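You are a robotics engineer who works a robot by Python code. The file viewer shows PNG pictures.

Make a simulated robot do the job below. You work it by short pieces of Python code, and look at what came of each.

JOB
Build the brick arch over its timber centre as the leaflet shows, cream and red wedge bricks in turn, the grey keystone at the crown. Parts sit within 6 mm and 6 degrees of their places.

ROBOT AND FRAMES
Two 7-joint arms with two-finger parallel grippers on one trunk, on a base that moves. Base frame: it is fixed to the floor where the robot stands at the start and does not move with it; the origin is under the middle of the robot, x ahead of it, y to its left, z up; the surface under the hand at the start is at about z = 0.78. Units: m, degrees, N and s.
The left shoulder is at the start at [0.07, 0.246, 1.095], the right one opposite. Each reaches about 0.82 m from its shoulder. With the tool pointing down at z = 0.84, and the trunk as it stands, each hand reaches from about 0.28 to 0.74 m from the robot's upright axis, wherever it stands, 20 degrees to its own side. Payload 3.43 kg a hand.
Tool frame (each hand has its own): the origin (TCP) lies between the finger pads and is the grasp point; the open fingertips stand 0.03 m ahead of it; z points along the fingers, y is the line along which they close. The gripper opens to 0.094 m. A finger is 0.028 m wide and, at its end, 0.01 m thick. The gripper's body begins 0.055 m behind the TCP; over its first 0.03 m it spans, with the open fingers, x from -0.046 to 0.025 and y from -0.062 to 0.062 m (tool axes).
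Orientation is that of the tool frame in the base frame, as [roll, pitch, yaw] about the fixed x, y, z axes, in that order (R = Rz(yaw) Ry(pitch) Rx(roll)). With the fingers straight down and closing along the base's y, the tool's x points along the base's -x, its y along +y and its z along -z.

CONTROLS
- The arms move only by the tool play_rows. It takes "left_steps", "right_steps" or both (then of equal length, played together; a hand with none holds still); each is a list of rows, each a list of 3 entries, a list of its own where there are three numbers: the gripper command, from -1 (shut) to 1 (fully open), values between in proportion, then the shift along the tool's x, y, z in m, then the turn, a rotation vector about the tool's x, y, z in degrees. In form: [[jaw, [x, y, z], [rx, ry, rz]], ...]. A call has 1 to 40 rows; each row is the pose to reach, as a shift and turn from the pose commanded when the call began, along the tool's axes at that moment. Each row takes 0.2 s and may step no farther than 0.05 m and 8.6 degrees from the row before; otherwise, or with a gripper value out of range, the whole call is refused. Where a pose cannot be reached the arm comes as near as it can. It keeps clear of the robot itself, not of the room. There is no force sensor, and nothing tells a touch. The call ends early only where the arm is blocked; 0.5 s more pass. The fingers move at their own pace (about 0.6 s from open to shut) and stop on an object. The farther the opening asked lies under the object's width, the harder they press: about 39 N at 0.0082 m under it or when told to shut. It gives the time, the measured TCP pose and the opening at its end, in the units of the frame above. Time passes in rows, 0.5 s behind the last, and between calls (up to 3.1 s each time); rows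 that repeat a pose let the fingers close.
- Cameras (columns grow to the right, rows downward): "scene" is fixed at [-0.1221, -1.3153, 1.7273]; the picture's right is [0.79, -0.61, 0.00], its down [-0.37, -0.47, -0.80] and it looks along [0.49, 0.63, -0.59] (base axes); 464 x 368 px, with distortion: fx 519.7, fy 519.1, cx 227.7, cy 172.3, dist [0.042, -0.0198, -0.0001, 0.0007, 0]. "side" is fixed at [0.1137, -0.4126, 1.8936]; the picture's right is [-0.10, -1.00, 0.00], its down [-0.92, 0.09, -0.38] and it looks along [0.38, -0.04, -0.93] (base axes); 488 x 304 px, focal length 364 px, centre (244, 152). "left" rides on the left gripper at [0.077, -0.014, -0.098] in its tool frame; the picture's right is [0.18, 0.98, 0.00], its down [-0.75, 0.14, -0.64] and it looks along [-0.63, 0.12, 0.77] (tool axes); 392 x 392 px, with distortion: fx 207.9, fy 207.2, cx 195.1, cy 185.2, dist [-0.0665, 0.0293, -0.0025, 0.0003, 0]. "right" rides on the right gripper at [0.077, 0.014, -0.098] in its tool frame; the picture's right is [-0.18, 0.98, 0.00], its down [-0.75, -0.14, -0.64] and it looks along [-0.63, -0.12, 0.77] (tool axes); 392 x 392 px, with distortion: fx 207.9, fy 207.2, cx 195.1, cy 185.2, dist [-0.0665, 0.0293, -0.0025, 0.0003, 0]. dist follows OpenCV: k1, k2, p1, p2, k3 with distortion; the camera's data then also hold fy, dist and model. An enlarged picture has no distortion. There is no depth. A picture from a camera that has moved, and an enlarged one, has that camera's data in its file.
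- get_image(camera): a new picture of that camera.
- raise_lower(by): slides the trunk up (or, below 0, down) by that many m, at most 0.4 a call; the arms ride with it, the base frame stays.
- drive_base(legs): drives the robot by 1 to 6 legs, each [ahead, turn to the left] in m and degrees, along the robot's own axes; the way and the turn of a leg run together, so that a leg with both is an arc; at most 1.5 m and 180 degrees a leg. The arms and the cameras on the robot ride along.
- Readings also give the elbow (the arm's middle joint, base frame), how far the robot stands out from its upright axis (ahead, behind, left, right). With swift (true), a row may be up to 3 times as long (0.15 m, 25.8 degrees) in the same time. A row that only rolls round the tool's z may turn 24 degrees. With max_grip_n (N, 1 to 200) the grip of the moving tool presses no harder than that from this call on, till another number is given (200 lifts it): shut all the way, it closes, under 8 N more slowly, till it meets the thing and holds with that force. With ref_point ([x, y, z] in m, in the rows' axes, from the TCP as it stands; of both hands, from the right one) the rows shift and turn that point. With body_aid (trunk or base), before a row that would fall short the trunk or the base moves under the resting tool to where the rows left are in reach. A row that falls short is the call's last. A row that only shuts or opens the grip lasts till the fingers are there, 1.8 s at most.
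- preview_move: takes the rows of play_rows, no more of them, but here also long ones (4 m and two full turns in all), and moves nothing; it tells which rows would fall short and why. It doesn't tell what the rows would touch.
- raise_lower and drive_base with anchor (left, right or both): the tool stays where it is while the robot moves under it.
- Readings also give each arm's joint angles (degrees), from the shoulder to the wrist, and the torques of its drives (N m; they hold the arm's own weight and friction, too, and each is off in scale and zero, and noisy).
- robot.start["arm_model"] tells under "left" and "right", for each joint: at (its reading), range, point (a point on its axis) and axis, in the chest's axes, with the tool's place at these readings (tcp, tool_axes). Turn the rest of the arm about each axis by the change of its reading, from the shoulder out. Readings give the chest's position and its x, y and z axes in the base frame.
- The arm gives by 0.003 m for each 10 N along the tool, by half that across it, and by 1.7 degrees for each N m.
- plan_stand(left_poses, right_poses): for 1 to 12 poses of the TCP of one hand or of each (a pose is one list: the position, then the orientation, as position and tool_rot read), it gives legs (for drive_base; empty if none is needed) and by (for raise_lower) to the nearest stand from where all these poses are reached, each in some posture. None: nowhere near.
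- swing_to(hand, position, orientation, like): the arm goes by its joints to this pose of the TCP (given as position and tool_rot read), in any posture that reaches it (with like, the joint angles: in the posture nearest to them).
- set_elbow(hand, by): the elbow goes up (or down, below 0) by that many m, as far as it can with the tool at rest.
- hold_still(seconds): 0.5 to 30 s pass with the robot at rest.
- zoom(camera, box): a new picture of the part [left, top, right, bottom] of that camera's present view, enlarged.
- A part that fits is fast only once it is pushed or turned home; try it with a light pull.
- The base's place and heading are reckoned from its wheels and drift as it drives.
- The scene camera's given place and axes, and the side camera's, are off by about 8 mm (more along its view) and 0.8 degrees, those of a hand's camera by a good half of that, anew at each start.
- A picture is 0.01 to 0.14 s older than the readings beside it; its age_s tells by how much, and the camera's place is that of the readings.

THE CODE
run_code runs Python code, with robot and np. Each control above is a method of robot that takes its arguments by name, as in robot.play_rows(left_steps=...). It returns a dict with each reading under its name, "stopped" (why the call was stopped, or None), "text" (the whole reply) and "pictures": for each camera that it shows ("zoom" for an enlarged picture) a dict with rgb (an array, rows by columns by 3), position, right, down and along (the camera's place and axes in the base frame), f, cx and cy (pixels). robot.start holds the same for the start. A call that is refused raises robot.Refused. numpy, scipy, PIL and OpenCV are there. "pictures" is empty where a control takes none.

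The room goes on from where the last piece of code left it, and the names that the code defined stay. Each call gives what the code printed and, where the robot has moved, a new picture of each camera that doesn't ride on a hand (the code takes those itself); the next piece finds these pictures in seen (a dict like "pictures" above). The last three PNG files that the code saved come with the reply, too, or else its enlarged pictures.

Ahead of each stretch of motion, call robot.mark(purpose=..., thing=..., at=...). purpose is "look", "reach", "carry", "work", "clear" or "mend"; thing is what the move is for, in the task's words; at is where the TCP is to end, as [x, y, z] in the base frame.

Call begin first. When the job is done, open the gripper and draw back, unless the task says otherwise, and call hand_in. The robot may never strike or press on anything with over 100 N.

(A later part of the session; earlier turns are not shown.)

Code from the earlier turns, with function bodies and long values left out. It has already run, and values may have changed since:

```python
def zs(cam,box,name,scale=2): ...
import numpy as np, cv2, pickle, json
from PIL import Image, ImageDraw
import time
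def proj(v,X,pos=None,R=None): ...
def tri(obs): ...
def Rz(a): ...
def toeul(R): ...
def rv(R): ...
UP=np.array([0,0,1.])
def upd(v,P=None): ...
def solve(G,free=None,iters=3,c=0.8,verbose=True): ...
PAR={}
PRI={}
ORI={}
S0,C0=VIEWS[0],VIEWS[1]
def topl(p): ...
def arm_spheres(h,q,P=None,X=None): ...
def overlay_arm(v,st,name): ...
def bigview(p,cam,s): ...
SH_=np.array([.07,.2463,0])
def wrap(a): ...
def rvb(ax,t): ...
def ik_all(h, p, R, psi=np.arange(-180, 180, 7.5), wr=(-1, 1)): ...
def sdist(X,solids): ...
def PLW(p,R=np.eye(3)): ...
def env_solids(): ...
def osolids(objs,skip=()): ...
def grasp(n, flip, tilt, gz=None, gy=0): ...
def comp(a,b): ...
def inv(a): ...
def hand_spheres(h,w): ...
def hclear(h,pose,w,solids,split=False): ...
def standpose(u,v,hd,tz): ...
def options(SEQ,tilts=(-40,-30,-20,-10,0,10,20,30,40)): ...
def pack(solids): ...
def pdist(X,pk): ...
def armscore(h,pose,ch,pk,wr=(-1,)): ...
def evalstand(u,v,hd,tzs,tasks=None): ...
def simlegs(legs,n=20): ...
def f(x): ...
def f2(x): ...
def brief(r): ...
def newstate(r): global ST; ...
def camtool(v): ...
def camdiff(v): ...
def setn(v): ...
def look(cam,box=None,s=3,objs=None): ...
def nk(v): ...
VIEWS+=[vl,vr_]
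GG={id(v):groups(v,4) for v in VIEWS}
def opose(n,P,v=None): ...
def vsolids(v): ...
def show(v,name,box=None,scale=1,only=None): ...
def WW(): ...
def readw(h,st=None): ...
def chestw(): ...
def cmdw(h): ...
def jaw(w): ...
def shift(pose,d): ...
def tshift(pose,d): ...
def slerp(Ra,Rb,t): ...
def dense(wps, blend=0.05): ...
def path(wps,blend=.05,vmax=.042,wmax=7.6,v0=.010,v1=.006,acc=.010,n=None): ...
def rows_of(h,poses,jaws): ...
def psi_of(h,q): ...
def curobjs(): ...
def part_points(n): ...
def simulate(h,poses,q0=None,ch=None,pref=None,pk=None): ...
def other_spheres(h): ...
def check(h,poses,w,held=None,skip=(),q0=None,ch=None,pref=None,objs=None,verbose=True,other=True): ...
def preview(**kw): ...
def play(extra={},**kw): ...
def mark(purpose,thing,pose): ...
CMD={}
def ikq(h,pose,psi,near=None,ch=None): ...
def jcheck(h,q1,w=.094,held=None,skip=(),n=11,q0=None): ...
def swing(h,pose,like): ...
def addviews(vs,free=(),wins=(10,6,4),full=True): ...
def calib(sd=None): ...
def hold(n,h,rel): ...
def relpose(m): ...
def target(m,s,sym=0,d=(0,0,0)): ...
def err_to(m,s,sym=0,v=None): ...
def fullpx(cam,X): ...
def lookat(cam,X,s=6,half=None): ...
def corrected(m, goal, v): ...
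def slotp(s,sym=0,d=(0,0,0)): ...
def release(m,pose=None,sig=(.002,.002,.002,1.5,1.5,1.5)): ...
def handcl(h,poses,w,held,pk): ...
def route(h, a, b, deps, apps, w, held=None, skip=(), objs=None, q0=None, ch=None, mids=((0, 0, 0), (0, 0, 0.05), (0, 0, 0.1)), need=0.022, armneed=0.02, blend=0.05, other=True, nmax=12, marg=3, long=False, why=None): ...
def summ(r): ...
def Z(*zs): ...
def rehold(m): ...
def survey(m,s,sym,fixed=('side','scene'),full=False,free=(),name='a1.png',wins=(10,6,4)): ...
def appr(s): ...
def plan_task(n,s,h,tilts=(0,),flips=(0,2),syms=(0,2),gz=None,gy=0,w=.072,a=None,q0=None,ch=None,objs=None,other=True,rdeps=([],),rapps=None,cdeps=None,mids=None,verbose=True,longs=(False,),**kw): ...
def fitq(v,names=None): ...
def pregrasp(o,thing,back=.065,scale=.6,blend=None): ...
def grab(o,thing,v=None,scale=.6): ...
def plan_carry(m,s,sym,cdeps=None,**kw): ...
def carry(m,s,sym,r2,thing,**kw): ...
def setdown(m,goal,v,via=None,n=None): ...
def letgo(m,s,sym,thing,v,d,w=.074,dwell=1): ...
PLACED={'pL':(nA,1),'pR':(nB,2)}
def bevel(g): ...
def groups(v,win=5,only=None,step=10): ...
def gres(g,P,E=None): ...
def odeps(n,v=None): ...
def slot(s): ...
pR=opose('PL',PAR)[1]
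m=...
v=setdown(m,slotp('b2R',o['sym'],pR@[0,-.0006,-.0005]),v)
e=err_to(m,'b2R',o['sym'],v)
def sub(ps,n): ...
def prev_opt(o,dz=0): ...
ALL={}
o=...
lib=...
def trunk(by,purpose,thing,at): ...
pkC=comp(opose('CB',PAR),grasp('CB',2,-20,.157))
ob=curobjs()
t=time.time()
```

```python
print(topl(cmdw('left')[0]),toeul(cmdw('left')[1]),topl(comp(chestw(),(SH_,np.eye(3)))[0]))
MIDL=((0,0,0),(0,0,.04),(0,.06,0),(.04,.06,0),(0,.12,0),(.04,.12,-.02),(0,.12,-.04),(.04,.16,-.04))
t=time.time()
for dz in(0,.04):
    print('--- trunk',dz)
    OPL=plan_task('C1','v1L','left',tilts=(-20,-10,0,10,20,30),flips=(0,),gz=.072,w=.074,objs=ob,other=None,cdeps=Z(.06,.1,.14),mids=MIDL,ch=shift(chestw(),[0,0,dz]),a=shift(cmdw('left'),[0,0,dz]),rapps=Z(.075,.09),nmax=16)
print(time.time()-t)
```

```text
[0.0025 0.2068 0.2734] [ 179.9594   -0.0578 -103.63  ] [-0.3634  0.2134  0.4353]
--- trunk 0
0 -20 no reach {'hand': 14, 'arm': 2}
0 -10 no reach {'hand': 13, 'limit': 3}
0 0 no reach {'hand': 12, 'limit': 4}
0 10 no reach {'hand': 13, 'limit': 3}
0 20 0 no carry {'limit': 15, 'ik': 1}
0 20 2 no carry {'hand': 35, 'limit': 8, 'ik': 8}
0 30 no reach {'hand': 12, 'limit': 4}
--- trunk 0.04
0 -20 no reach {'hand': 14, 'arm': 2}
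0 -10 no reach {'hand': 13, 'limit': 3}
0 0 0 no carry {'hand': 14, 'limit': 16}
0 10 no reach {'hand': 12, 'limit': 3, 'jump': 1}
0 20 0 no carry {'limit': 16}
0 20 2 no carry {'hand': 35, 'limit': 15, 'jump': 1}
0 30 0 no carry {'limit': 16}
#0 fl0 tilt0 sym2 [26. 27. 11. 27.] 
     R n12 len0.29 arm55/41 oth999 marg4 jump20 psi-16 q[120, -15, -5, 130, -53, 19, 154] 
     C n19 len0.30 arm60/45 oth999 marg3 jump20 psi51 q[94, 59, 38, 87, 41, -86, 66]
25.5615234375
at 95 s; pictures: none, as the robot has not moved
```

```python
t=time.time()
OPL=plan_task('C1','v1L','left',tilts=(0,10,15,20),flips=(2,),syms=(2,),gz=.072,w=.074,objs=ob,other=None,cdeps=Z(.05,.07,.1),mids=MIDL,rapps=Z(.07,.09),nmax=20,marg=6)
for o in OPL: print(o['tl'],prev_opt(o),[topl(w[0]).round(3).tolist() for w in o['r1']['wps']+o['r2']['wps']])
if OPL:
    o=OPL[0]; check('left',o['r1']['poses'],.074,objs=ob,other=None,verbose=3); check('left',o['r2']['poses'],.06,held=('C1',inv(o['g'])),skip=['C1'],objs=ob,other=None,q0=o['r1']['q'],verbose=2)
print(time.time()-t)
```

```text
2 0 no reach {'hand': 12, 'limit': 4}
2 10 no reach {'hand': 12, 'limit': 4}
2 15 no reach {'hand': 12, 'limit': 4}
#0 fl2 tilt20 sym2 [18. 11.  8. 33.] 
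     R n28 len0.27 arm38/38 oth999 marg7 jump7 psi54 q[111, 38, 30, 131, -84, -75, 31] 
     C n19 len0.42 arm39/39 oth999 marg6 jump11 psi64 q[113, 69, 36, 102, 7, -67, -95]
20 left hand would fall short: row 32, 33, 34, 35, 36, 37, 38 (row 32: joint 7 at its end (1 is at the shoulder); short by 0.006 m and 88.0 degrees; another posture of the arm reaches the last pose; with body_aid the robot looks for a place from which the rows are in reach) [[0.003, 0.207, 0.273], [-0.062, 0.222, 0.248], [-0.127, 0.238, 0.143], [-0.127, 0.238, 0.073], [-0.127, 0.238, 0.073], [-0.127, 0.238, 0.123], [0.002, 0.267, 0.319], [0.002, 0.244, 0.221], [0.002, 0.232, 0.194]]
left   i fing body held  arm armW othr  psi marg jump   q
        0   53   73  999  161  160  999   41   20    2  150   34   27  120  -34  -66  147
        3   43   70  999  158  158  999   46   23    5  147   39   29  121  -36  -72  135
        6   33   65  999  152  152  999   54   22    5  142   45   35  122  -38  -81  120
        9   29   54  999  142  142  999   54   20    6  141   45   35  124  -37  -84  101
       12   30   43  999  124  124  999   54   18    6  140   45   34  126  -40  -86   83
       15   37   21  999   99   99  999   54   14    6  137   44   34  130  -46  -86   66
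       18   33   41  999   71   71  999   54   11    5  133   43   33  133  -54  -84   50
       21   26   38  999   45   45  999   54    8    5  129   42   31  136  -65  -82   36
       22   18   30  999   38   38  999   54    7    4  127   42   30  137  -68  -81   32
       23    8   24  999   40   40  999   54    7    5  123   41   30  137  -74  -79   29
       24    9   24  999   42   42  999   54    9    5  119   40   30  135  -78  -78   30
       27    9   11  999   42   42  999   54   13    1  111   38   30  131  -84  -75   31
left   i fing body held  arm armW othr  psi marg jump   q
        0   22   21   10   42   42  999   54   12    2  113   38   30  132  -82  -76   31
        2   35   21   27   39   39  999   56    7    7  124   46   29  137  -76  -77   23
        3   36   36   22   73   73  999   61    6   10  130   55   28  138  -74  -76   12
        4   26   58   15  106  106  999   69    7   11  133   66   29  137  -70  -78    2
        6   11   87   16  167  167  999   79   11    9  140   79   29  133  -58  -79  -17
        8   44  110   14  195  195  999   84   18    8  144   85   29  126  -43  -79  -34
       10   81  121   53  200  198  999   84   27    9  141   85   33  117  -24  -79  -50
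       12  113  126   69  193  189  999   79   33   11  137   80   34  108   -2  -81  -66
       14   66   95   36  127  127  999   71   40    7  122   75   37  104    4  -75  -82
       16   25   55   15  104  104  999   66   41    4  115   71   37  103    6  -69  -91
       18    9   39    6   97   97  999   64   42    2  113   69   36  102    7  -67  -95
9.093066453933716
at 95 s; pictures: scene, side
```

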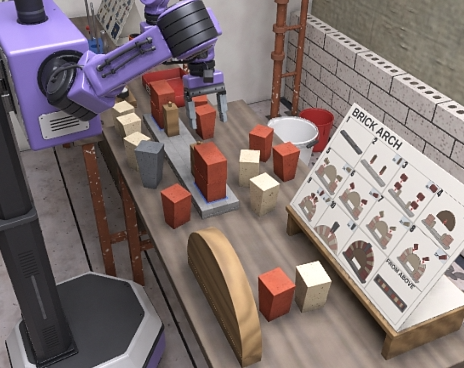

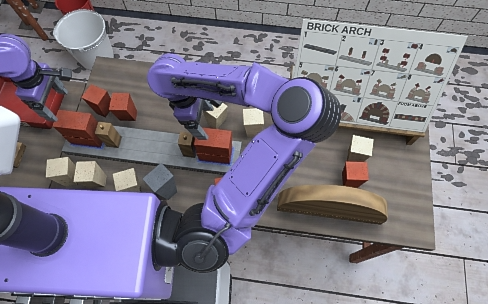

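```python
lib=r'''
def rows_of(h,poses,jaws):
    c=cmdw(h); jaws=np.broadcast_to(jaws,(len(poses),)); out=[]; last=np.zeros(3)
    for (p,R),j in zip(poses,jaws):
        r=rv(c[1].T@R); a=np.linalg.norm(r)
        if a>1: r=min((r,r*(1-360/a),r*(1+360/a)),key=lambda x:np.linalg.norm(x-last))
        last=r; out.append([float(j),[float(a) for a in (c[1].T@(p-c[0])).round(5)],[float(a) for a in r.round(3)]])
    return out
def sub(ps,n):
    ix=np.unique(np.round(np.linspace(0,len(ps)-1,min(n,len(ps)))).astype(int)); return [ps[i] for i in ix]
def prev_opt(o,dz=0):
    h=o['h']; a=sub(o['r1']['poses'],18); b=sub(o['r2']['poses'],21); fin=comp(slotp(o['s'],o['sym']),o['g'])
    return preview(**{h:([shift(p,[0,0,-dz]) for p in a+b+[fin]],.5)})
RAMP=[.06,.2]
'''
src=open('lib12.py').read(); a=src.index('def route'); b=src.index('def summ')
lib+=src[a:b].replace(".2*np.clip(da-.06,0,None)","RAMP[1]*np.clip(da-RAMP[0],0,None)").replace(".2*np.clip(db-.06,0,None)","RAMP[1]*np.clip(db-RAMP[0],0,None)")
open('lib15.py','w').write(lib); exec(lib)
print(prev_opt(o))
pR=opose('PL',PAR)[1]; g=o['g']; pk=comp(ob['C1'],g); hv,ap=appr('v1L')
RAMP[:]=[.04,.4]
r2=route('left',pk,comp(slotp('v1L',2,hv),g),[[UP*.03],[UP*.05],[UP*.03,UP*.05+pR@[0,.04,0]]],ap,.06,held=('C1',inv(g)),skip=['C1'],objs=ob,q0=o['r1']['q'],other=None,mids=MIDL,marg=5,nmax=30)
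print(summ(r2),[topl(w[0]).round(3).tolist() for w in r2['wps']]); check('left',r2['poses'],.06,held=('C1',inv(o['g'])),skip=['C1'],objs=ob,other=None,q0=o['r1']['q'],verbose=2)
o['r2']=r2; print(prev_opt(o)); RAMP[:]=[.06,.2]; oC1=o
```

```text
every row is in reach
n19 len0.46 arm42/42 oth999 marg7 jump17 psi64 q[113, 69, 36, 102, 7, -67, -95] [[-0.127, 0.238, 0.073], [-0.127, 0.238, 0.123], [-0.063, 0.385, 0.198], [0.002, 0.293, 0.272], [0.002, 0.232, 0.194]]
left   i fing body held  arm armW othr  psi marg jump   q
        0   22   21   10   42   42  999   54   12    2  113   38   30  132  -83  -76   31
        1   26   24   25   42   42  999   54   10    4  117   40   29  134  -80  -77   29
        2   42   21   36   43   43  999   56    7    8  124   47   27  137  -78  -78   22
        3   37   27   36   92   92  999   64    7   15  132   62   23  137  -77  -79    8
        4   35   45   40  135  135  999   76    9   17  139   79   21  135  -73  -86   -5
        6   70   76   33  156  140  999   94   19    9  144   99   27  125  -60  -99  -25
        8   71  104   35  166  158  999   96   19    8  151  101   24  115  -44  -99  -39
       10   55  114   28  165  165  999   86   24   10  146   91   25  107  -26  -90  -56
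       12   69  110   60  163  163  999   76   34   11  136   82   29  102   -5  -84  -71
       14   53   83   47  132  132  999   69   42    7  123   74   34  102    6  -77  -85
       16   22   52   18  107  107  999   64   42    4  118   70   33  102    8  -69  -93
       18    9   39    6   97   97  999   64   42    2  113   69   36  102    7  -67  -95
every row is in reach
at 95 s; pictures: scene, side
```

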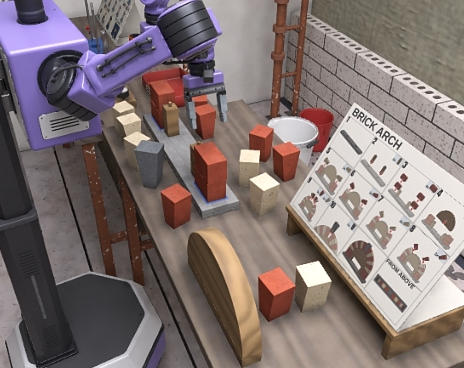

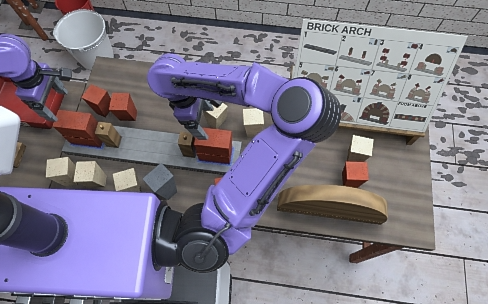

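```python
vC1=pregrasp(oC1,'the first cream wedge brick (left hand waits there, clear of the centre)',back=.07)
import shutil; shutil.copy('a1.png','a3.png')
OP=plan_task('CB','c','right',tilts=(-20,),flips=(2,),syms=(0,),gz=.157,w=.072,cdeps=Z(.15,.18,.21),rdeps=([],),mids=((0,0,0),(0,0,.05),(.06,0,0),(.06,0,.05)))
o=OP[0]; print([topl(w[0]).round(3).tolist() for w in o['r1']['wps']+o['r2']['wps']],prev_opt(o))
check('right',o['r1']['poses'],.072,verbose=2);
```

```text
min clear [ 11.  25. 999. 113. 113. 200.] psi 54.0
left t 100.4 stop None err mm [1.  1.6 0. ] deg [-0.13  0.16 -0.09] w 0.0744 psi 66 q [116.9, 51.5, 38.4, 138.3, -72.4, -93.1, 30.4] chest z 1.2164
n 203 med 0.233 inl 0.975
{'P1@s': (35, 0.46), 'P2@s': (20, 0.36), 'C1': (86, 0.23), 'C2': (17, 0.28), 'PL': (45, 0.09)}
#0 fl2 tilt-20 sym0 [ 26.  23. 113. 173.] 
     R n17 len0.52 arm73/66 oth268 marg6 jump16 psi127 q[143, 141, 59, 105, -45, -149, -47] 
     C n24 len0.81 arm172/141 oth123 marg6 jump10 psi72 q[114, 34, 75, 116, -50, -72, 12]
[[0.003, -0.195, 0.273], [-0.0, -0.389, 0.265], [-0.124, -0.583, 0.258], [-0.124, -0.583, 0.158], [-0.124, -0.583, 0.158], [-0.124, -0.583, 0.338], [0.002, -0.002, 0.349], [0.002, -0.002, 0.309]] every row is in reach
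right   i fing body held  arm armW othr  psi marg jump   q
        0   80  156  999  246  232  268   57   19    4  136   42   46  125  -44  -94   10
        2   78  157  999  247  190  321   64   15    8  140   56   40  129  -48  -96    3
        4   76  160  999  209  163  408   84   13   15  151   83   31  131  -51 -109   -6
        6  102  157  999   99   85  458  109   16   12  148  111   43  128  -45 -134  -10
        8   62  132  999  103   92  452  117   20    8  138  123   59  123  -36 -144  -20
       10   39  116  999  118  112  447  119   11    5  133  130   70  114  -26 -153  -28
       12   14   74  999  102   97  443  122   11    4  136  135   66  107  -32 -153  -38
       14   14   35  999   85   82  438  127    7    3  142  140   61  105  -40 -153  -42
       16   14   18  999   73   66  437  127    6    2  143  141   59  105  -45 -149  -47
at 100 s; pictures: scene, side, a1.png, a3.png
```

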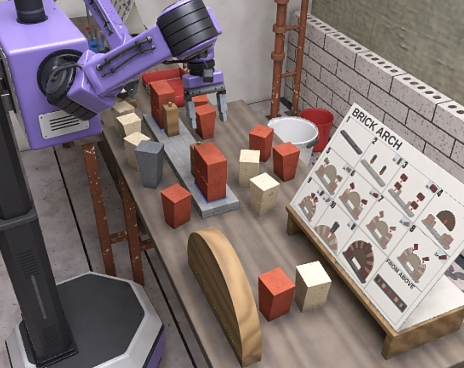

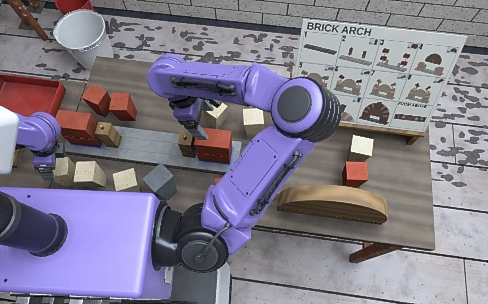

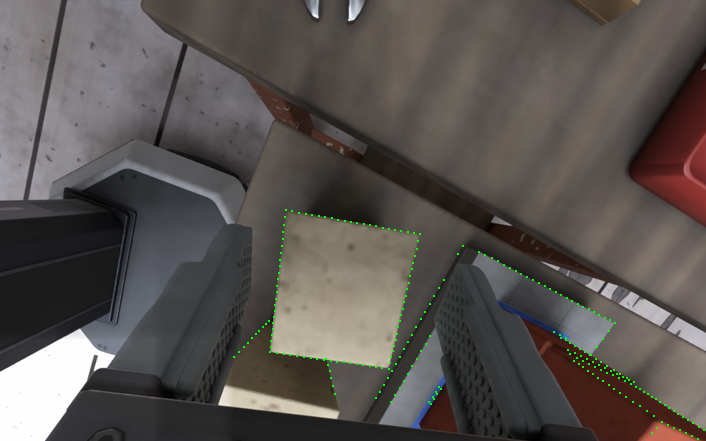

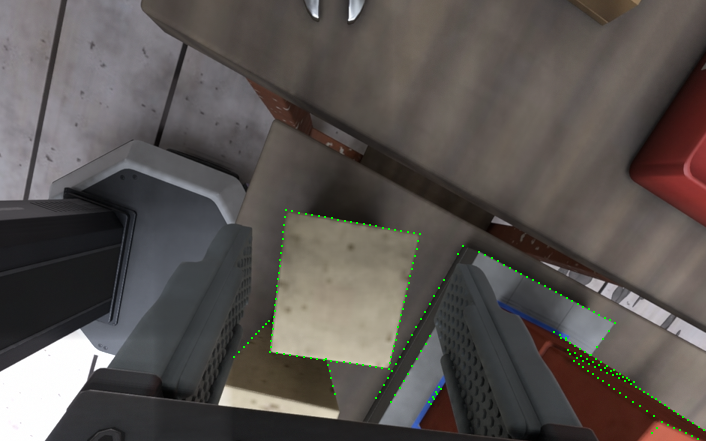

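```python
oCB=o; v=pregrasp(o,'the timber centre',back=.07)
```

```text
min clear [ 14.  87. 999. 100.  78. 268.] psi 119.0
right t 103.9 stop None err mm [ 0.1  0.2 -2.2] deg [-0.    0.07  0.23] w 0.0721 psi 112 q [123.4, 130.7, 71.7, 107.4, -34.5, -139.3, -47.8] chest z 1.2128
n 291 med 0.408 inl 0.931
{'P3@s': (9, 1.11), 'P4@s': (28, 0.32), 'R4': (6, 0.05), 'R5': (39, 0.18), 'R6': (62, 0.51), 'C5': (4, 0.27), 'C6': (1, 0.75), 'K': (1, 0.19), 'PL': (45, 0.22), 'CB': (98, 0.57)}
at 104 s; pictures: scene, side, a1.png
```

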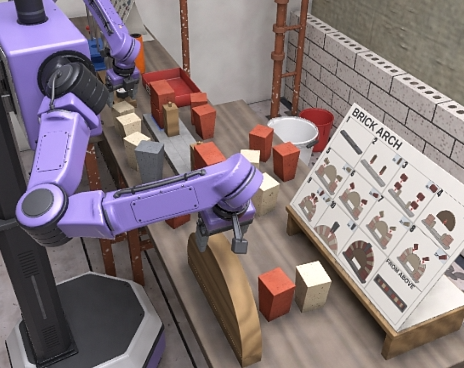

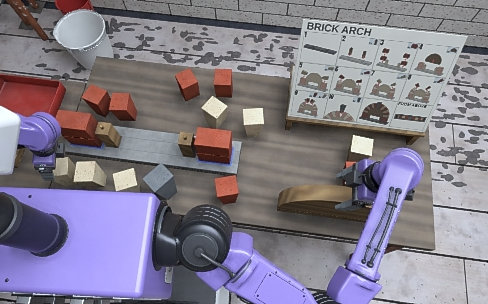

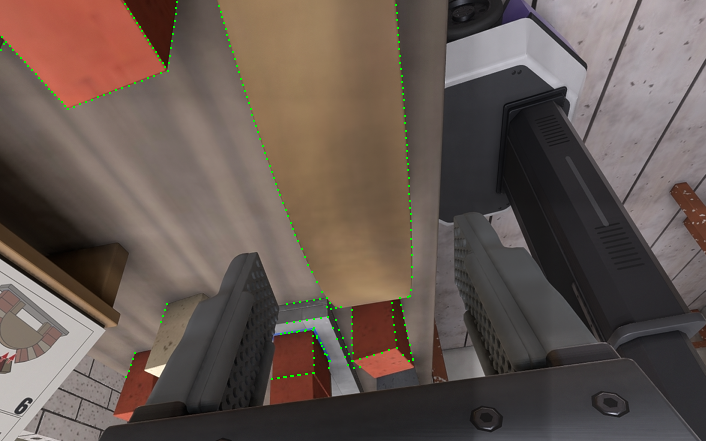

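```python
m=grab(o,'the timber centre',v)
v=VIEWS[-1]; X=opose(m,PAR)[0]+[0,0,.08]
ws=[lookat('side',X,5,(70,40)),lookat('scene',X,4,(58,85))]
addviews([v]+ws,free=['o_'+m],full=False,wins=(6,4)); print((PAR['o_'+m][:3]-PRI['o_'+m][0][:3])*1000,PAR['o_'+m][3:])
RAMP[:]=[.06,.3]
r2=plan_carry(m,'c',0,cdeps=Z(.15,.18,.2,.22),mids=((0,0,0),(0,0,.03),(0,0,.06)),need=.03)
check('right',r2['poses'],.048,held=(m,relpose(m)),verbose=2); RAMP[:]=[.06,.2]
```

```text
min clear [ 14.  20. 999.  96.  66. 443.]
right t 106.6 stop None err mm [ 1.7  1.4 -1.8] deg [ 0.05 -0.14  0.26] w 0.0482 psi 114 q [130.5, 135.2, 60.3, 104.8, -49.2, -131.0, -58.4] chest z 1.2152
n 202 med 0.321 inl 0.965
CB@h in hand [ 2.0764  0.0003 -0.4838] [-0.0193  1.652   0.355 ] {'CB@h': (127, 0.24)}
n 421 med 0.25 inl 0.922
[ 1.2264  0.5826 -0.2519] [-0.2063  0.3534  0.3351]
n24 len0.82 arm190/148 oth122 marg8 jump9 psi82 q[103, 36, 85, 116, -54, -80, 17] clear [ 37. 115.   2. 190. 148. 122.] [[-0.124, -0.583, 0.16], [-0.124, -0.583, 0.31], [-0.061, -0.292, 0.374], [0.002, -0.002, 0.379], [0.002, -0.002, 0.309]] every row is in reach
right   i fing body held  arm armW othr  psi marg jump   q
        0   37  115   10  190  163  443  112   13    3  127  134   63  105  -47 -130  -58
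        2   85  162   50  219  188  446  109   17    6  120  130   71  107  -38 -134  -53
        4  162  240   47  257  229  450  104   21    9  106  126   89  109  -23 -137  -45
        6  195  229   69  260  218  451  104   23    6  105  124   94  120  -18 -135  -32
        8  155  229   42  239  215  455  104   15    6  107  118   94  129  -17 -130  -21
       10  167  244   41  236  148  446  102    9    6  109  108   94  135  -20 -121  -10
       12  177  254   51  225  221  368   97    8    8  108   93   96  136  -25 -110   -1
       14  183  260   57  229  166  292   92   10    9  107   75   96  134  -31 -102    8
       16  185  258   59  237  157  219   87   17    9  108   57   93  127  -38  -94   15
       18  185  262   59  244  183  154   82   27    7  110   42   90  117  -41  -89   17
       20  153  228   25  241  170  124   82   30    4  106   36   88  114  -49  -84   18
       22  136  199    2  239  156  126   82   28    2  104   36   86  116  -53  -81   17
       23  132  194    2  238  154  125   82   28    1  103   36   85  116  -54  -80   17
at 107 s; pictures: scene, side, a2.png
```

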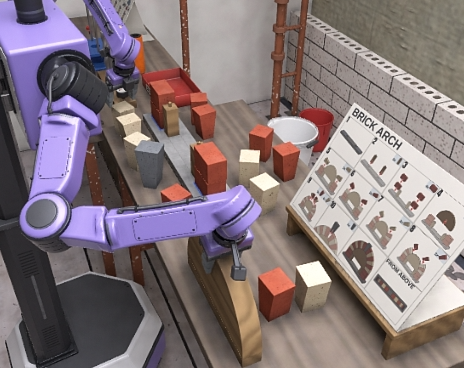

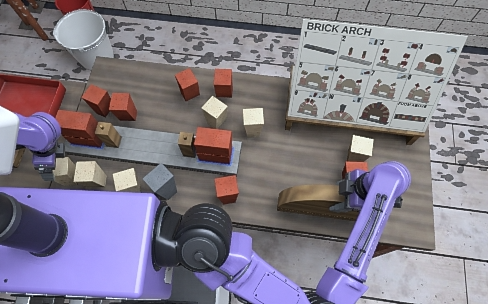

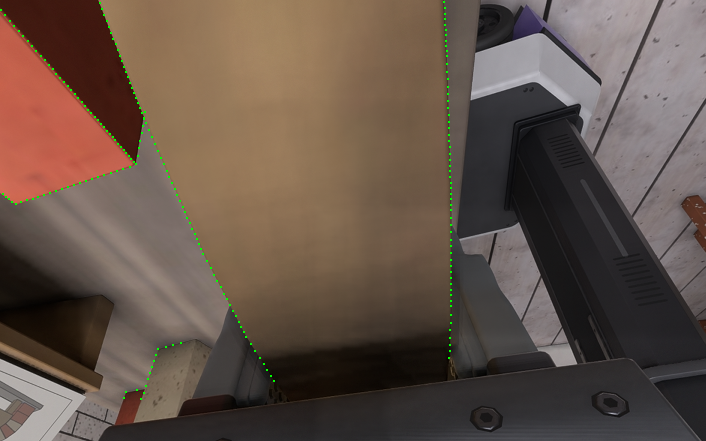

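```python
RAMP[:]=[.06,.3]; why=[]
r2=route('right',cmdw('right'),target(m,'c',0,[0,0,.043]),Z(.15,.18,.2),Z(.04,.05),.048,held=(m,relpose(m)),mids=((0,0,0),(0,0,.03),(0,0,.06)),need=.03,why=why); RAMP[:]=[.06,.2]
ps=path(r2['wps'],r2['bl'],vmax=.036,acc=.006,v0=.006,v1=.004); L=check('right',ps,.048,held=(m,relpose(m)),verbose=4); t_=preview(right=(ps,-1)); print(len(ps),t_)
if t_.startswith('every') and L[1:-3,3].min()>9:
    mark('carry','the timber centre onto the posts',target(m,'c',0)); play(right=(ps,-1))
    m=rehold(m); PRI['o_'+m]=(PRI['o_'+m][0],np.array([.003,.002,.002,1,2,1]))
    v=look('right'); X=opose(m,PAR)[0]+[0,0,.05]
    ws=[lookat('side',X,6,(100,50)),lookat('scene',X,6,(58,75))]
    addviews([v]+ws,free=['o_'+m],full=False,wins=(14,9,6,4)); print(err_to(m,'c',0,v),PAR['o_'+m],[fitq(x,[m]) for x in [v]+ws])
    show(v,'a1.png',scale=.7); show(ws[0],'a2.png'); show(ws[1],'a3.png')
```

```text
right   i fing body held  arm armW othr  psi marg jump   q
        0   36  111    6  186  160  442  114   12    2  130  135   62  105  -48 -132  -57
        4  114  192   50  233  206  448  107   19    6  115  128   78  107  -32 -134  -50
        8  204  238   77  256  230  452  107   24    5  108  123   93  120  -15 -139  -27
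       12  181  259   55  240  164  459  104   11    6  110  109   96  133  -15 -127   -9
       14  192  270   66  231  216  399   99    9    6  104   97  103  135  -19 -117   -2
       16  197  274   71  220  205  333   97   10   14   96   83  111  134  -25 -110    7
       20  188  263   63  221  122  209   97   19    7   92   53  110  125  -39 -105   24
       24  171  248   46  219  123  132   97   29    3   92   35  106  115  -49 -102   28
       26  153  226   24  209  112  124   97   30    2   90   34  104  114  -53  -99   27
       28  144  216   13  205  106  124   97   29    1   89   34  103  115  -54  -98   26
29 every row is in reach
right t 113.4 stop None err mm [-1.1 -0.2 -1.2] deg [0.05 0.08 0.08] w 0.0482 psi 88 q [98.1, 35.6, 94.4, 115.3, -52.3, -89.4, 21.6] chest z 1.2131
n 1115 med 0.26 inl 0.961
(array([-1.28,  0.05, 42.72]), array([ 0.18, -0.02,  0.15])) [ 0.0548  0.0001  0.1474 -0.0885  0.1932  0.2332] [{'CB@hx': (122, 0.39)}, {'CB@hx': (130, 0.24)}, {'CB@hx': (37, 0.3)}]
at 113 s; pictures: scene, side, a1.png, a2.png, a3.png
```

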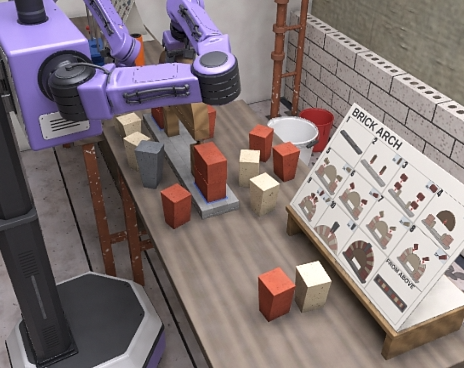

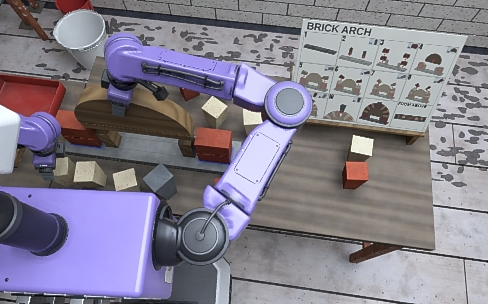

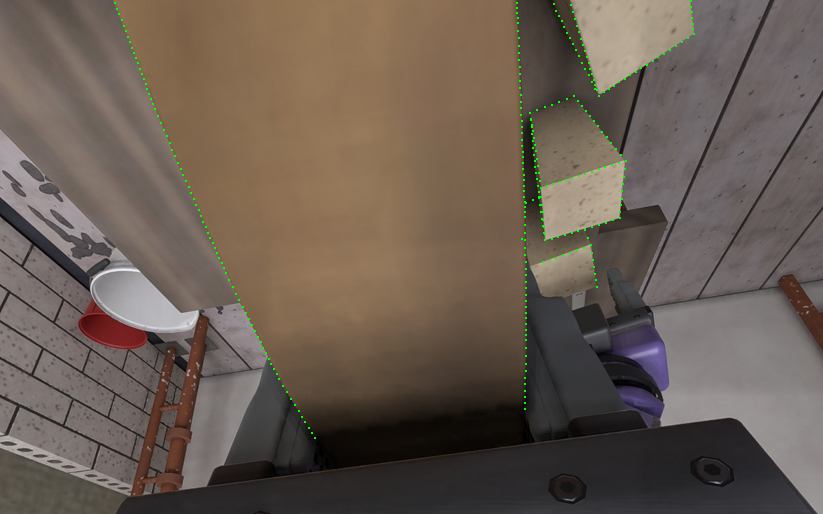

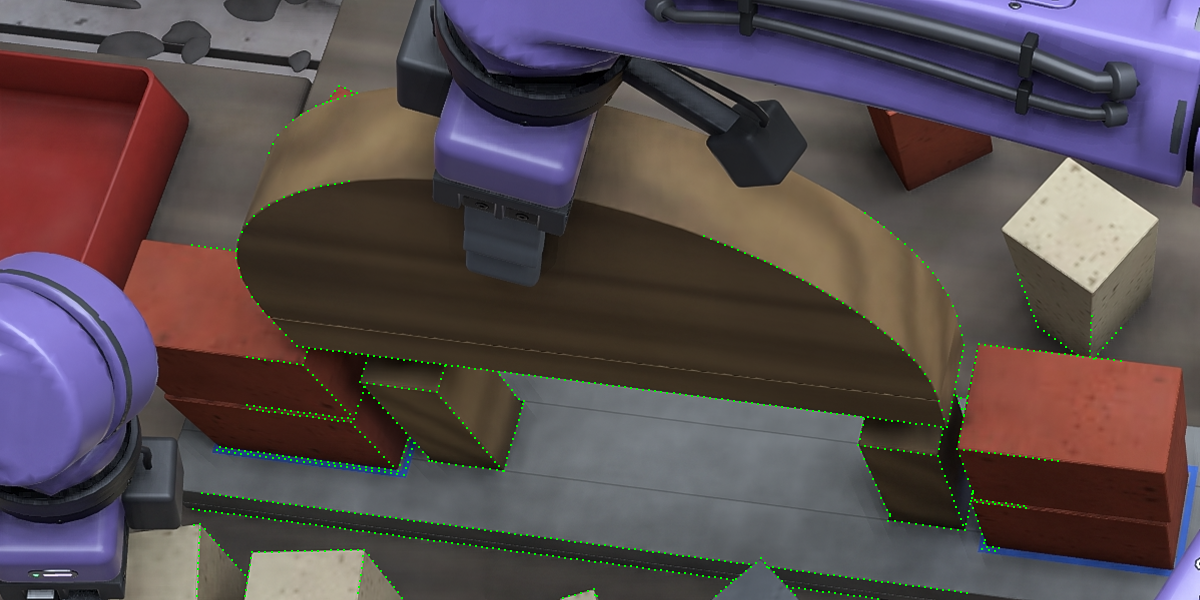

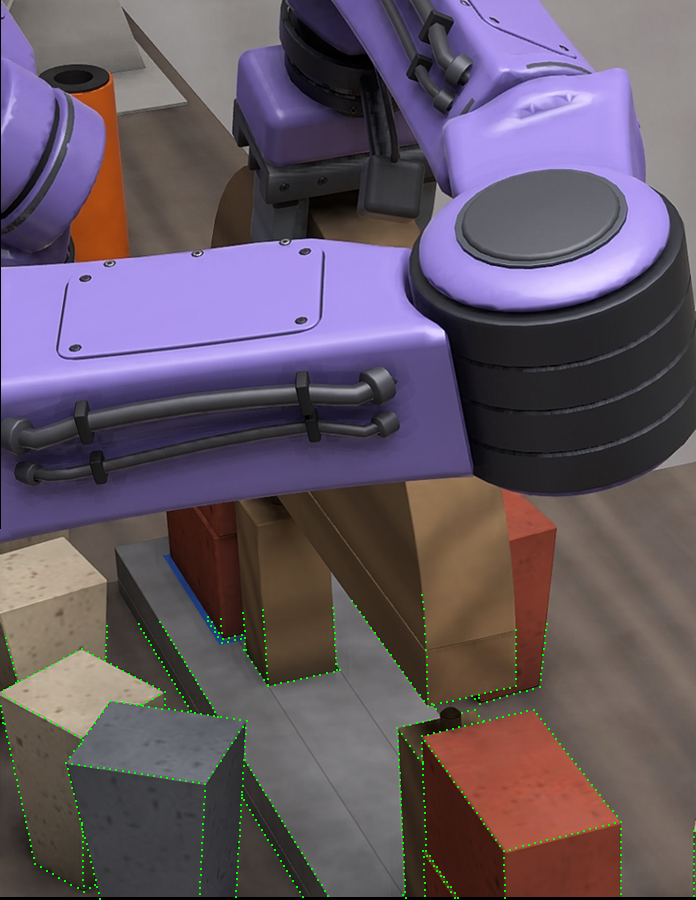

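```python
lib=r'''
def flatten(n,sig=.03):
    # a part that rests on a level face: prior of no tilt
    p,R=opose(n,PAR); ORI[n]=Rz(toeul(R)[2]); PAR['o_'+n]=np.r_[p,0,0,0]; PRI['o_'+n]=(PAR['o_'+n].copy(),np.array([.003,.003,.003,sig,sig,2]))
'''
open('lib15.py','a').write(lib); exec(lib)
for s,(n,sym) in PLACED.items(): flatten(n)
sd=solve(sum(GG.values(),[]),iters=3)
for s,(n,sym) in PLACED.items(): print(s,*err_to(n,s,sym))
print(err_to(m,'c',0,v),PAR['s_CB'])
pins=[comp(opose(PLACED[s][0],PAR),(np.array([0,0,.13]),np.eye(3)))[0] for s in('pL','pR')]; print([topl(p)*1000 for p in pins])
show(ws[0],'a1.png',scale=.3);
```

```text
n 26615 med 0.25 inl 0.91
pL [-0.57 -0.56  0.07] [ 0.   -0.   -0.31]
pR [-0.4  -0.62  0.  ] [-0.   -0.   -0.03]
b1L [-0.68  1.2  -0.12] [-0.   -0.   -0.18]
b2L [ 0.83 -0.57  0.08] [ 0.    0.   -0.12]
b1R [-0.71  0.34 -0.02] [-0.   -0.   -0.08]
b2R [ 0.3  -1.43  0.1 ] [-0.   -0.    0.29]
(array([-1.29,  0.03, 42.67]), array([ 0.2 , -0.04,  0.16])) [0.1583 0.0435 0.0305 0.1575]
[array([  1.3761, 123.5404, 141.2614]), array([   1.4331, -128.5092,  141.1963])]
at 113 s; pictures: a1.png
```

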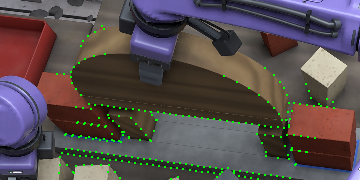

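```python
PLp,PLR=opose('PL',PAR); pR=PLR
goalC=slotp('c',0,pR@[-.0005,-.0006,0])
fin=corrected(m,goalC,v); c=cmdw('right')
ps=path([c,shift(fin,[0,0,.034]),shift(fin,[0,0,.011])],blend=.004,v0=.004,v1=.002,acc=.002); print(len(ps))
play(right=(ps,-1))
def centre_look():
    global m
    m=rehold(m); PRI['o_'+m]=(PRI['o_'+m][0],np.array([.0005,.0005,.0005,.3,.3,.3]))
    v=look('right'); X=opose(m,PAR)[0]+[0,0,.05]
    ws=[lookat('side',X,6,(100,50)),lookat('scene',X,6,(58,75))]
    addviews([v]+ws,free=['o_'+m],full=False,wins=(8,6,4)); print(err_to(m,'c',0,v),PAR['o_'+m],[fitq(x,[m]) for x in [v]+ws],ST['right_joint torques']); return v,ws
v,ws=centre_look(); show(ws[0],'a2.png'); show(ws[1],'a3.png',box=(100,400,696,900),scale=1.5);
```

```text
8
right t 115.3 stop None err mm [0.8 0.  0.1] deg [0.37 0.16 0.21] w 0.0482 psi 88 q [95.3, 35.9, 91.9, 115.9, -57.3, -85.8, 20.0] chest z 1.2131
n 1215 med 0.257 inl 0.951
(array([ 1.  ,  0.15, 11.43]), array([0.2 , 0.03, 0.14])) [ 0.0549  0.      0.1474 -0.0611  0.2479  0.2046] [{'CB@hxx': (125, 0.33)}, {'CB@hxx': (123, 0.23)}, {'CB@hxx': (30, 0.17)}] [17.18, 0.54, 13.01, -1.08, 0.01, 0.83, -0.03]
at 115 s; pictures: scene, side, a2.png, a3.png
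```

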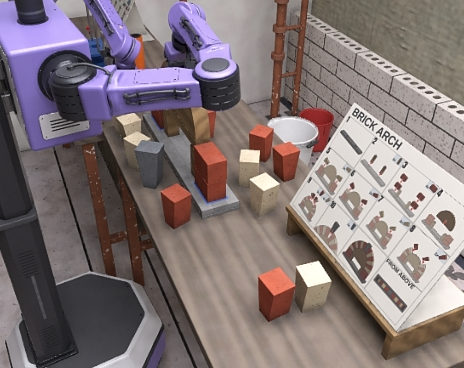

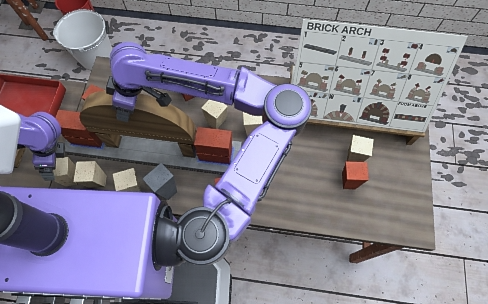

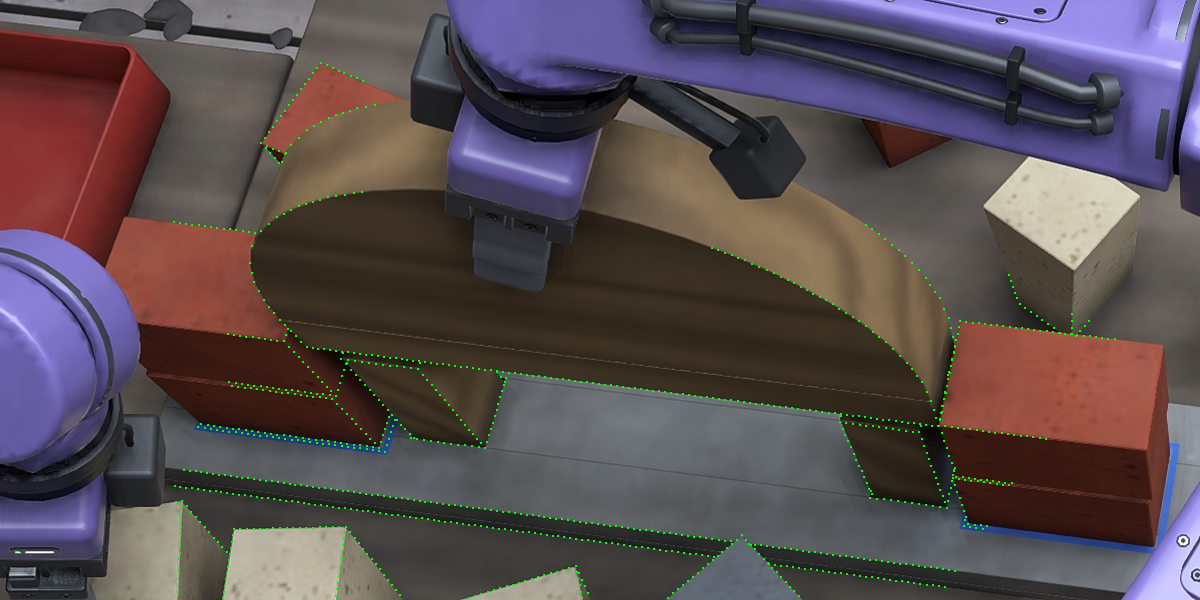

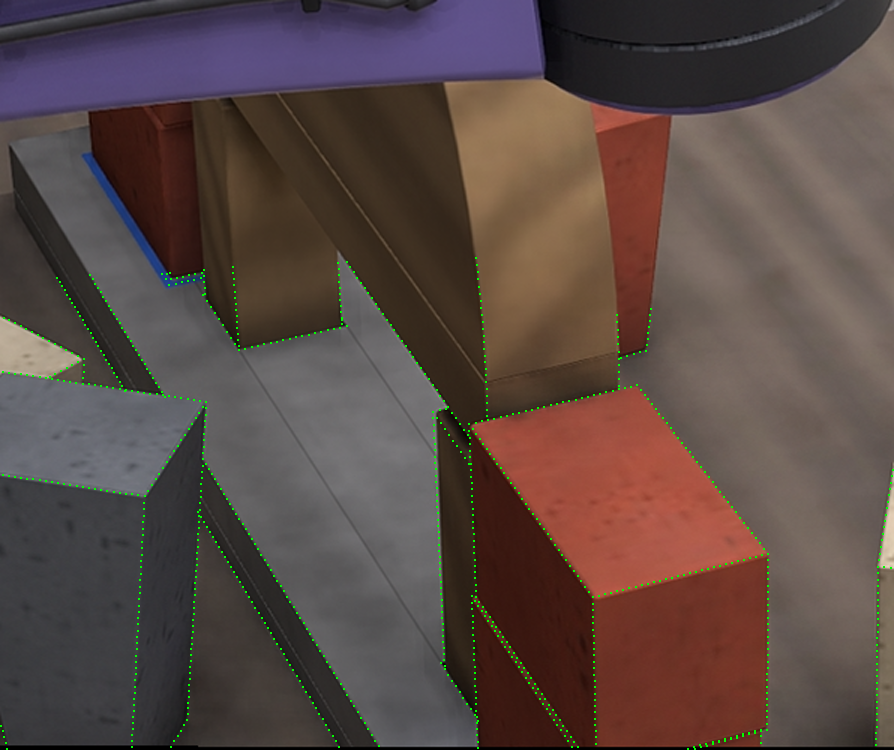

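```python
pose=opose(m,PAR,v); e=pR.T@(goalC[0]-pose[0]); d=pR@np.array([e[0]*.6,e[1]*.6,e[2]-.0008]); c=cmdw('right')
ps=path([c,shift(c,d)],v0=.003,v1=.002,acc=.002); play(right=(ps,-1))
v,ws=centre_look(); show(ws[0],'a2.png',scale=.8);
```

```text
right t 116.7 stop None err mm [-1.4  0.4  0.6] deg [-0.1  -0.11  0.17] w 0.0482 psi 89 q [93.7, 35.9, 91.9, 116.5, -59.4, -85.7, 20.5] chest z 1.2117
n 1204 med 0.24 inl 0.961
(array([ 0.33, -1.01,  0.1 ]), array([-0.12, -0.24,  0.11])) [ 0.0549  0.      0.1474 -0.0754  0.2609  0.1881] [{'CB@hxxx': (125, 0.38)}, {'CB@hxxx': (103, 0.13)}, {'CB@hxxx': (25, 0.13)}] [17.41, 0.63, 11.96, -0.57, 0.05, 0.6, -0.02]
at 117 s; pictures: scene, side, a2.png
```

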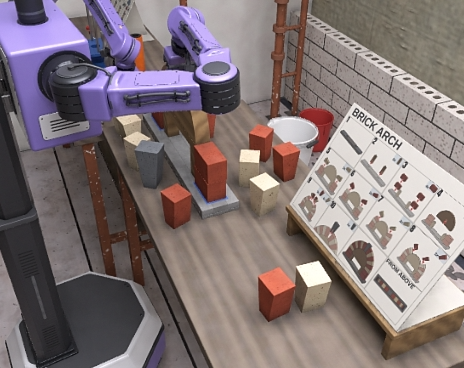

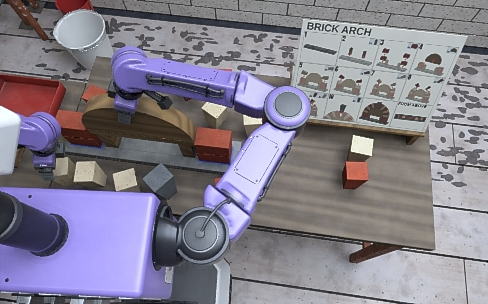

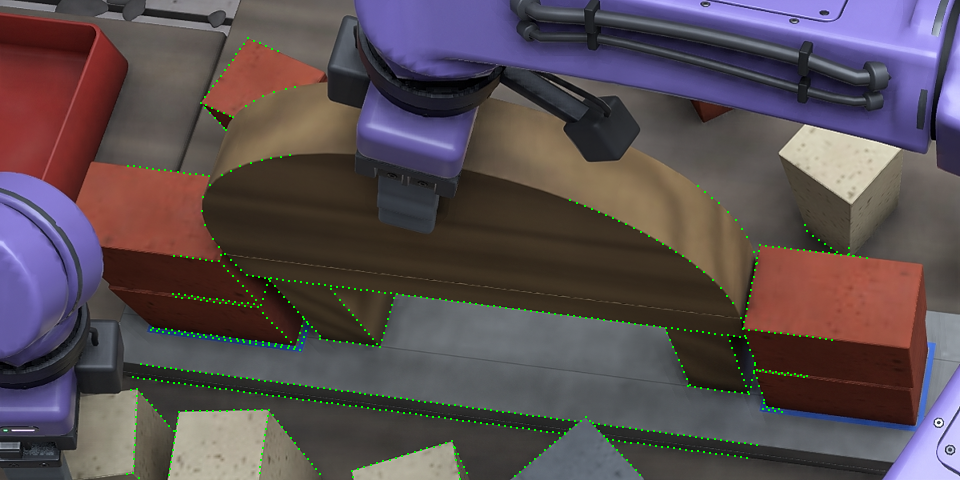

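```python
n=letgo(m,'c',0,'the timber centre',v,[-cmdw('right')[1][:,2]*.08],w=.074)
MIDR=tuple((a,-b,c) for a,b,c in MIDL)+((0,0,.08),(.06,-.06,.05))
t=time.time(); OP=plan_task('C4','v1R','right',tilts=(-30,-20,-10,0,10,20,30),gz=.072,w=.074,cdeps=Z(.06,.1,.14,.18),mids=MIDR[:5]+MIDR[-2:],rdeps=([],)); print(time.time()-t)
```

```text
min clear [119. 180. 999. 220. 116. 124.]
right t 119.5 stop None err mm [-0.5 -0.5 -0.7] deg [0.04 0.05 0.24] w 0.0744 psi 87 q [102.2, 40.4, 95.6, 116.6, -45.5, -92.9, 20.3] chest z 1.2113
n 929 med 0.227 inl 0.961
CB@s c [ 0.26 -1.15  0.07] [0.   0.02 0.04] [{'CB@s': (113, 0.35)}, {'CB@s': (137, 0.2)}, {'CB@s': (35, 0.17)}]
0 -30 0 no carry {'hand': 26, 'jump': 11, 'limit': 1}
0 -10 0 no carry {'hand': 26, 'jump': 12}
0 0 0 no carry {'hand': 30, 'jump': 10, 'arm': 2}
0 10 2 no carry {'hand': 10, 'jump': 12}
2 -20 2 no carry {'hand': 10, 'jump': 11, 'limit': 1}
2 -10 2 no carry {'hand': 10, 'limit': 9, 'jump': 3}
2 0 0 no carry {'hand': 31, 'jump': 11, 'arm': 1}
2 0 2 no carry {'hand': 14, 'limit': 12}
2 10 0 no carry {'hand': 31, 'jump': 12}
2 10 2 no carry {'hand': 12, 'limit': 12}
2 20 no reach {'hand': 36, 'limit': 12}
#0 fl0 tilt-30 sym2 [25.  8.  8. 12.] 
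     R n15 len0.46 arm29/29 oth154 marg28 jump10 psi87 q[65, 59, 89, 100, -87, -48, -3] 
     C n18 len0.29 arm39/39 oth349 marg31 jump18 psi70 q[46, 72, 88, 95, 50, -97, -113]
#1 fl0 tilt-10 sym2 [31. 15. 11. 23.] 
     R n16 len0.46 arm31/29 oth154 marg28 jump6 psi87 q[73, 49, 85, 94, -81, -74, 13] 
     C n19 len0.31 arm35/33 oth330 marg27 jump15 psi65 q[83, 80, 54, 105, 35, -77, -115]
#2 fl0 tilt0 sym2 [31. 24. 11. 25.] 
     R n16 len0.45 arm34/34 oth154 marg28 jump6 psi87 q[74, 43, 84, 89, -76, -87, 19] 
     C n20 len0.35 arm34/34 oth322 marg25 jump16 psi75 q[39, 85, 106, 109, 14, -68, -103]
#3 fl0 tilt20 sym2 [21. 11.  9. 34.] 
     R n17 len0.45 arm42/35 oth152 marg29 jump6 psi72 q[85, 26, 66, 74, -58, -101, 25] 
     C n19 len0.31 arm48/40 oth294 marg21 jump19 psi75 q[143, 87, 9, 118, -10, -55, -87]
#4 fl0 tilt10 sym0 [25. 20. 11. 22.] 
     R n16 len0.45 arm42/36 oth153 marg29 jump5 psi77 q[83, 34, 71, 82, -66, -92, 22] 
     C n29 len0.35 arm30/30 oth306 marg37 jump11 psi65 q[83, 80, 54, 105, 35, -77, 65]
#5 fl0 tilt20 sym0 [21. 11.  8. 14.] 
     R n17 len0.45 arm42/35 oth152 marg29 jump6 psi72 q[85, 26, 66, 74, -58, -101, 25] 
     C n29 len0.39 arm21/21 oth294 marg27 jump10 psi52 q[94, 70, 35, 100, 57, -93, 57]
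#6 fl2 tilt-10 sym0 [25. 24. 11. 23.] 
     R n26 len0.39 arm35/17 oth149 marg20 jump9 psi107 q[58, 35, 108, 82, -79, -116, -152] 
     C n29 len0.35 arm30/22 oth309 marg21 jump11 psi65 q[83, 80, 54, 105, 35, -77, -115]
#7 fl2 tilt-20 sym0 [21. 18.  8. 19.] 
     R n28 len0.40 arm25/-1 oth149 marg12 jump9 psi117 q[53, 26, 116, 74, -76, -137, -143] 
     C n29 len0.39 arm21/6 oth299 marg13 jump13 psi65 q[67, 76, 68, 100, 45, -88, -116]
51.89393401145935
at 120 s; pictures: scene, side, a2.png
```

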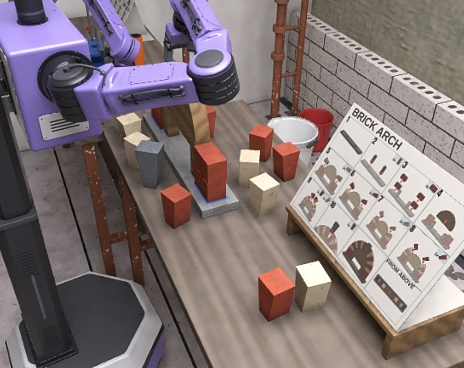

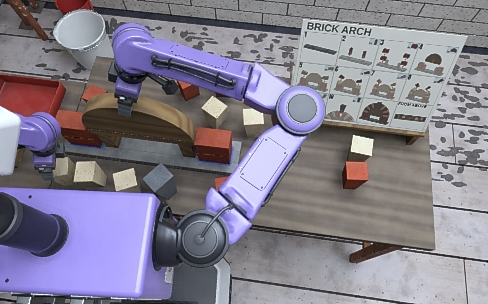

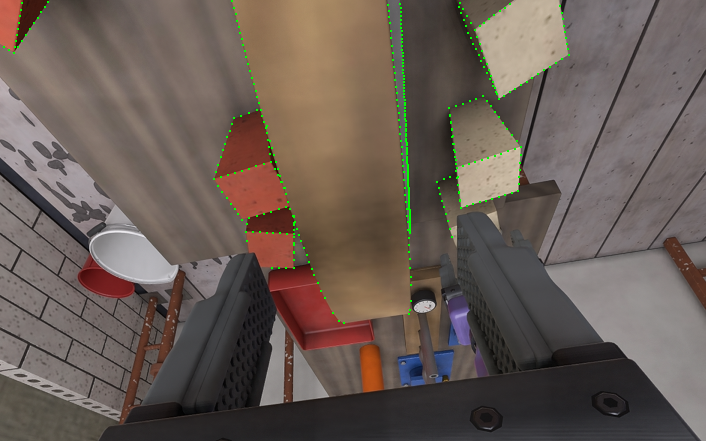

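```python
flatten(PLACED['c'][0])
o=oC1; v=look('left'); addviews([v],full=False); fq=fitq(v); print(fq)
if fq['C1'][0]>60 and fq['C1'][1]<1:
    m=grab(o,'the first cream wedge brick',v)
    RAMP[:]=[.04,.4]
    r2=plan_carry(m,'v1L',o['sym'],cdeps=[[UP*.03],[UP*.05],[UP*.03,UP*.05+pR@[0,.04,0]]],mids=MIDL,marg=4,nmax=30); RAMP[:]=[.06,.2]
    check('left',r2['poses'],.06,held=(m,relpose(m)),verbose=2)
```

```text
n 211 med 0.201 inl 0.938
{'P1@s': (43, 0.19), 'P2@s': (19, 0.23), 'C1': (87, 0.23), 'C2': (17, 0.23), 'PL': (45, 0.13)}
min clear [  8.  11. 999.  42.  42. 146.]
left t 122.5 stop None err mm [-0.1  0.1 -2.3] deg [-0.13  0.17  0.11] w 0.0603 psi 64 q [103.6, 45.7, 37.8, 130.8, -84.8, -85.4, 32.4] chest z 1.2157
n 155 med 0.215 inl 0.942
C1@h in hand [ 1.6772  0.137  -1.1186] [0.0006 0.099  0.1036] {'C1@h': (89, 0.25)}
n19 len0.46 arm42/42 oth153 marg7 jump15 psi64 q[113, 69, 37, 103, 7, -66, -95] clear [ 10.  21.   6.  42.  42. 153.] [[-0.13, 0.238, 0.072], [-0.13, 0.238, 0.122], [-0.065, 0.386, 0.197], [-0.0, 0.293, 0.272], [-0.0, 0.232, 0.194]] every row is in reach
left   i fing body held  arm armW othr  psi marg jump   q
        0   21   21   11   42   42  159   64   12    2  106   46   38  132  -83  -87   33
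        1   25   24   25   42   42  153   64   10    4  110   47   37  134  -80  -88   32
        2   41   21   37   43   43  167   67    7    8  116   56   36  137  -78  -89   25
        3   38   28   38   92   92  207   74    7   15  119   71   37  137  -77  -90   11
        4   34   45   41  136  136  250   82    9   15  121   84   40  135  -74  -92   -4
        6   69   77   34  158  141  326   89   18   11  124   96   44  126  -60  -93  -27
        8   69  102   35  168  161  352   89   29    8  124   96   48  115  -43  -92  -44
       10   56  116   28  168  168  338   87   24   11  146   92   25  108  -26  -90  -55
       12   71  112   61  159  159  297   77   34   11  136   82   29  103   -5  -84  -71
       14   54   85   49  129  129  263   69   42    8  123   75   34  102    6  -76  -85
       16   23   54   19  105  105  255   64   41    4  118   70   33  103    8  -69  -93
       18   10   40    6   94   94  253   64   41    2  113   69   37  103    7  -66  -95
at 123 s; pictures: scene, side, a2.png
```

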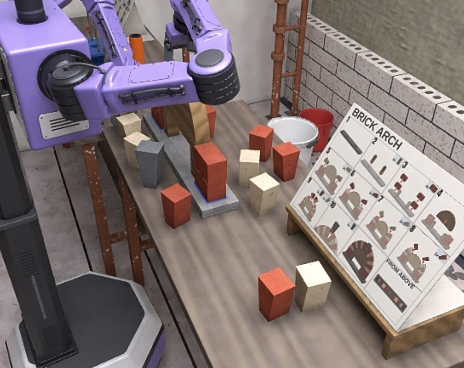

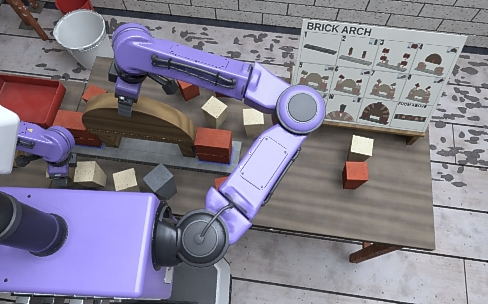

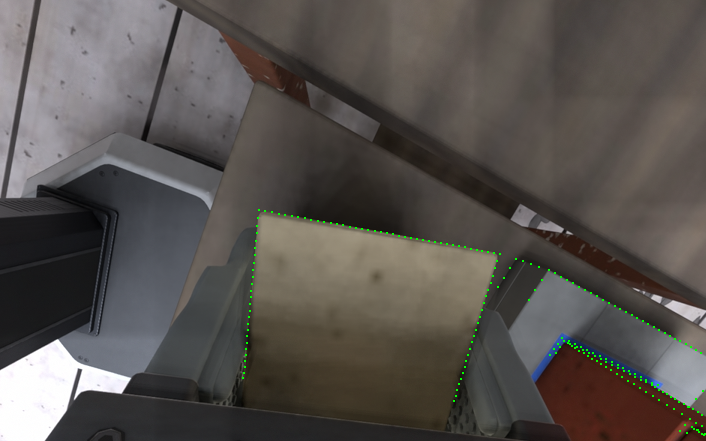

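```python
upd(VIEWS[2]); upd(C0)
print('gauge',topl(tri([(VIEWS[2],(1419,567)),(C0,(112,100))])),'rod base',topl(tri([(VIEWS[2],(1482,597)),(C0,(88,84))])))
p=zs('scene',[60,0,200,111],'a1.png',2)
vz=dict(f=p['f']*2,cx=p['cx']*2,cy=p['cy']*2,pos=C0['pos'],R=C0['R'])
base=tri([(VIEWS[2],(1482,597)),(C0,(88,84))])
for z in(0,.05,.1,.15,.2): print(z,proj(vz,base+[0,0,z]))
im=bigview(robot.start['pictures']['scene'],'scene',4)['rgb'][0:500,200:800]; Image.fromarray(im).save('a2.png')
```

```text
gauge [-0.0768  0.4782  0.0376] rod base [-0.0776  0.5496  0.0178]
0 [380.8719 579.5874]
0.05 [370.5186 500.7973]
0.1 [359.8537 419.6357]
0.15 [348.8629 335.9939]
0.2 [337.531  249.7563]
at 123 s; pictures: a1.png, a2.png
```

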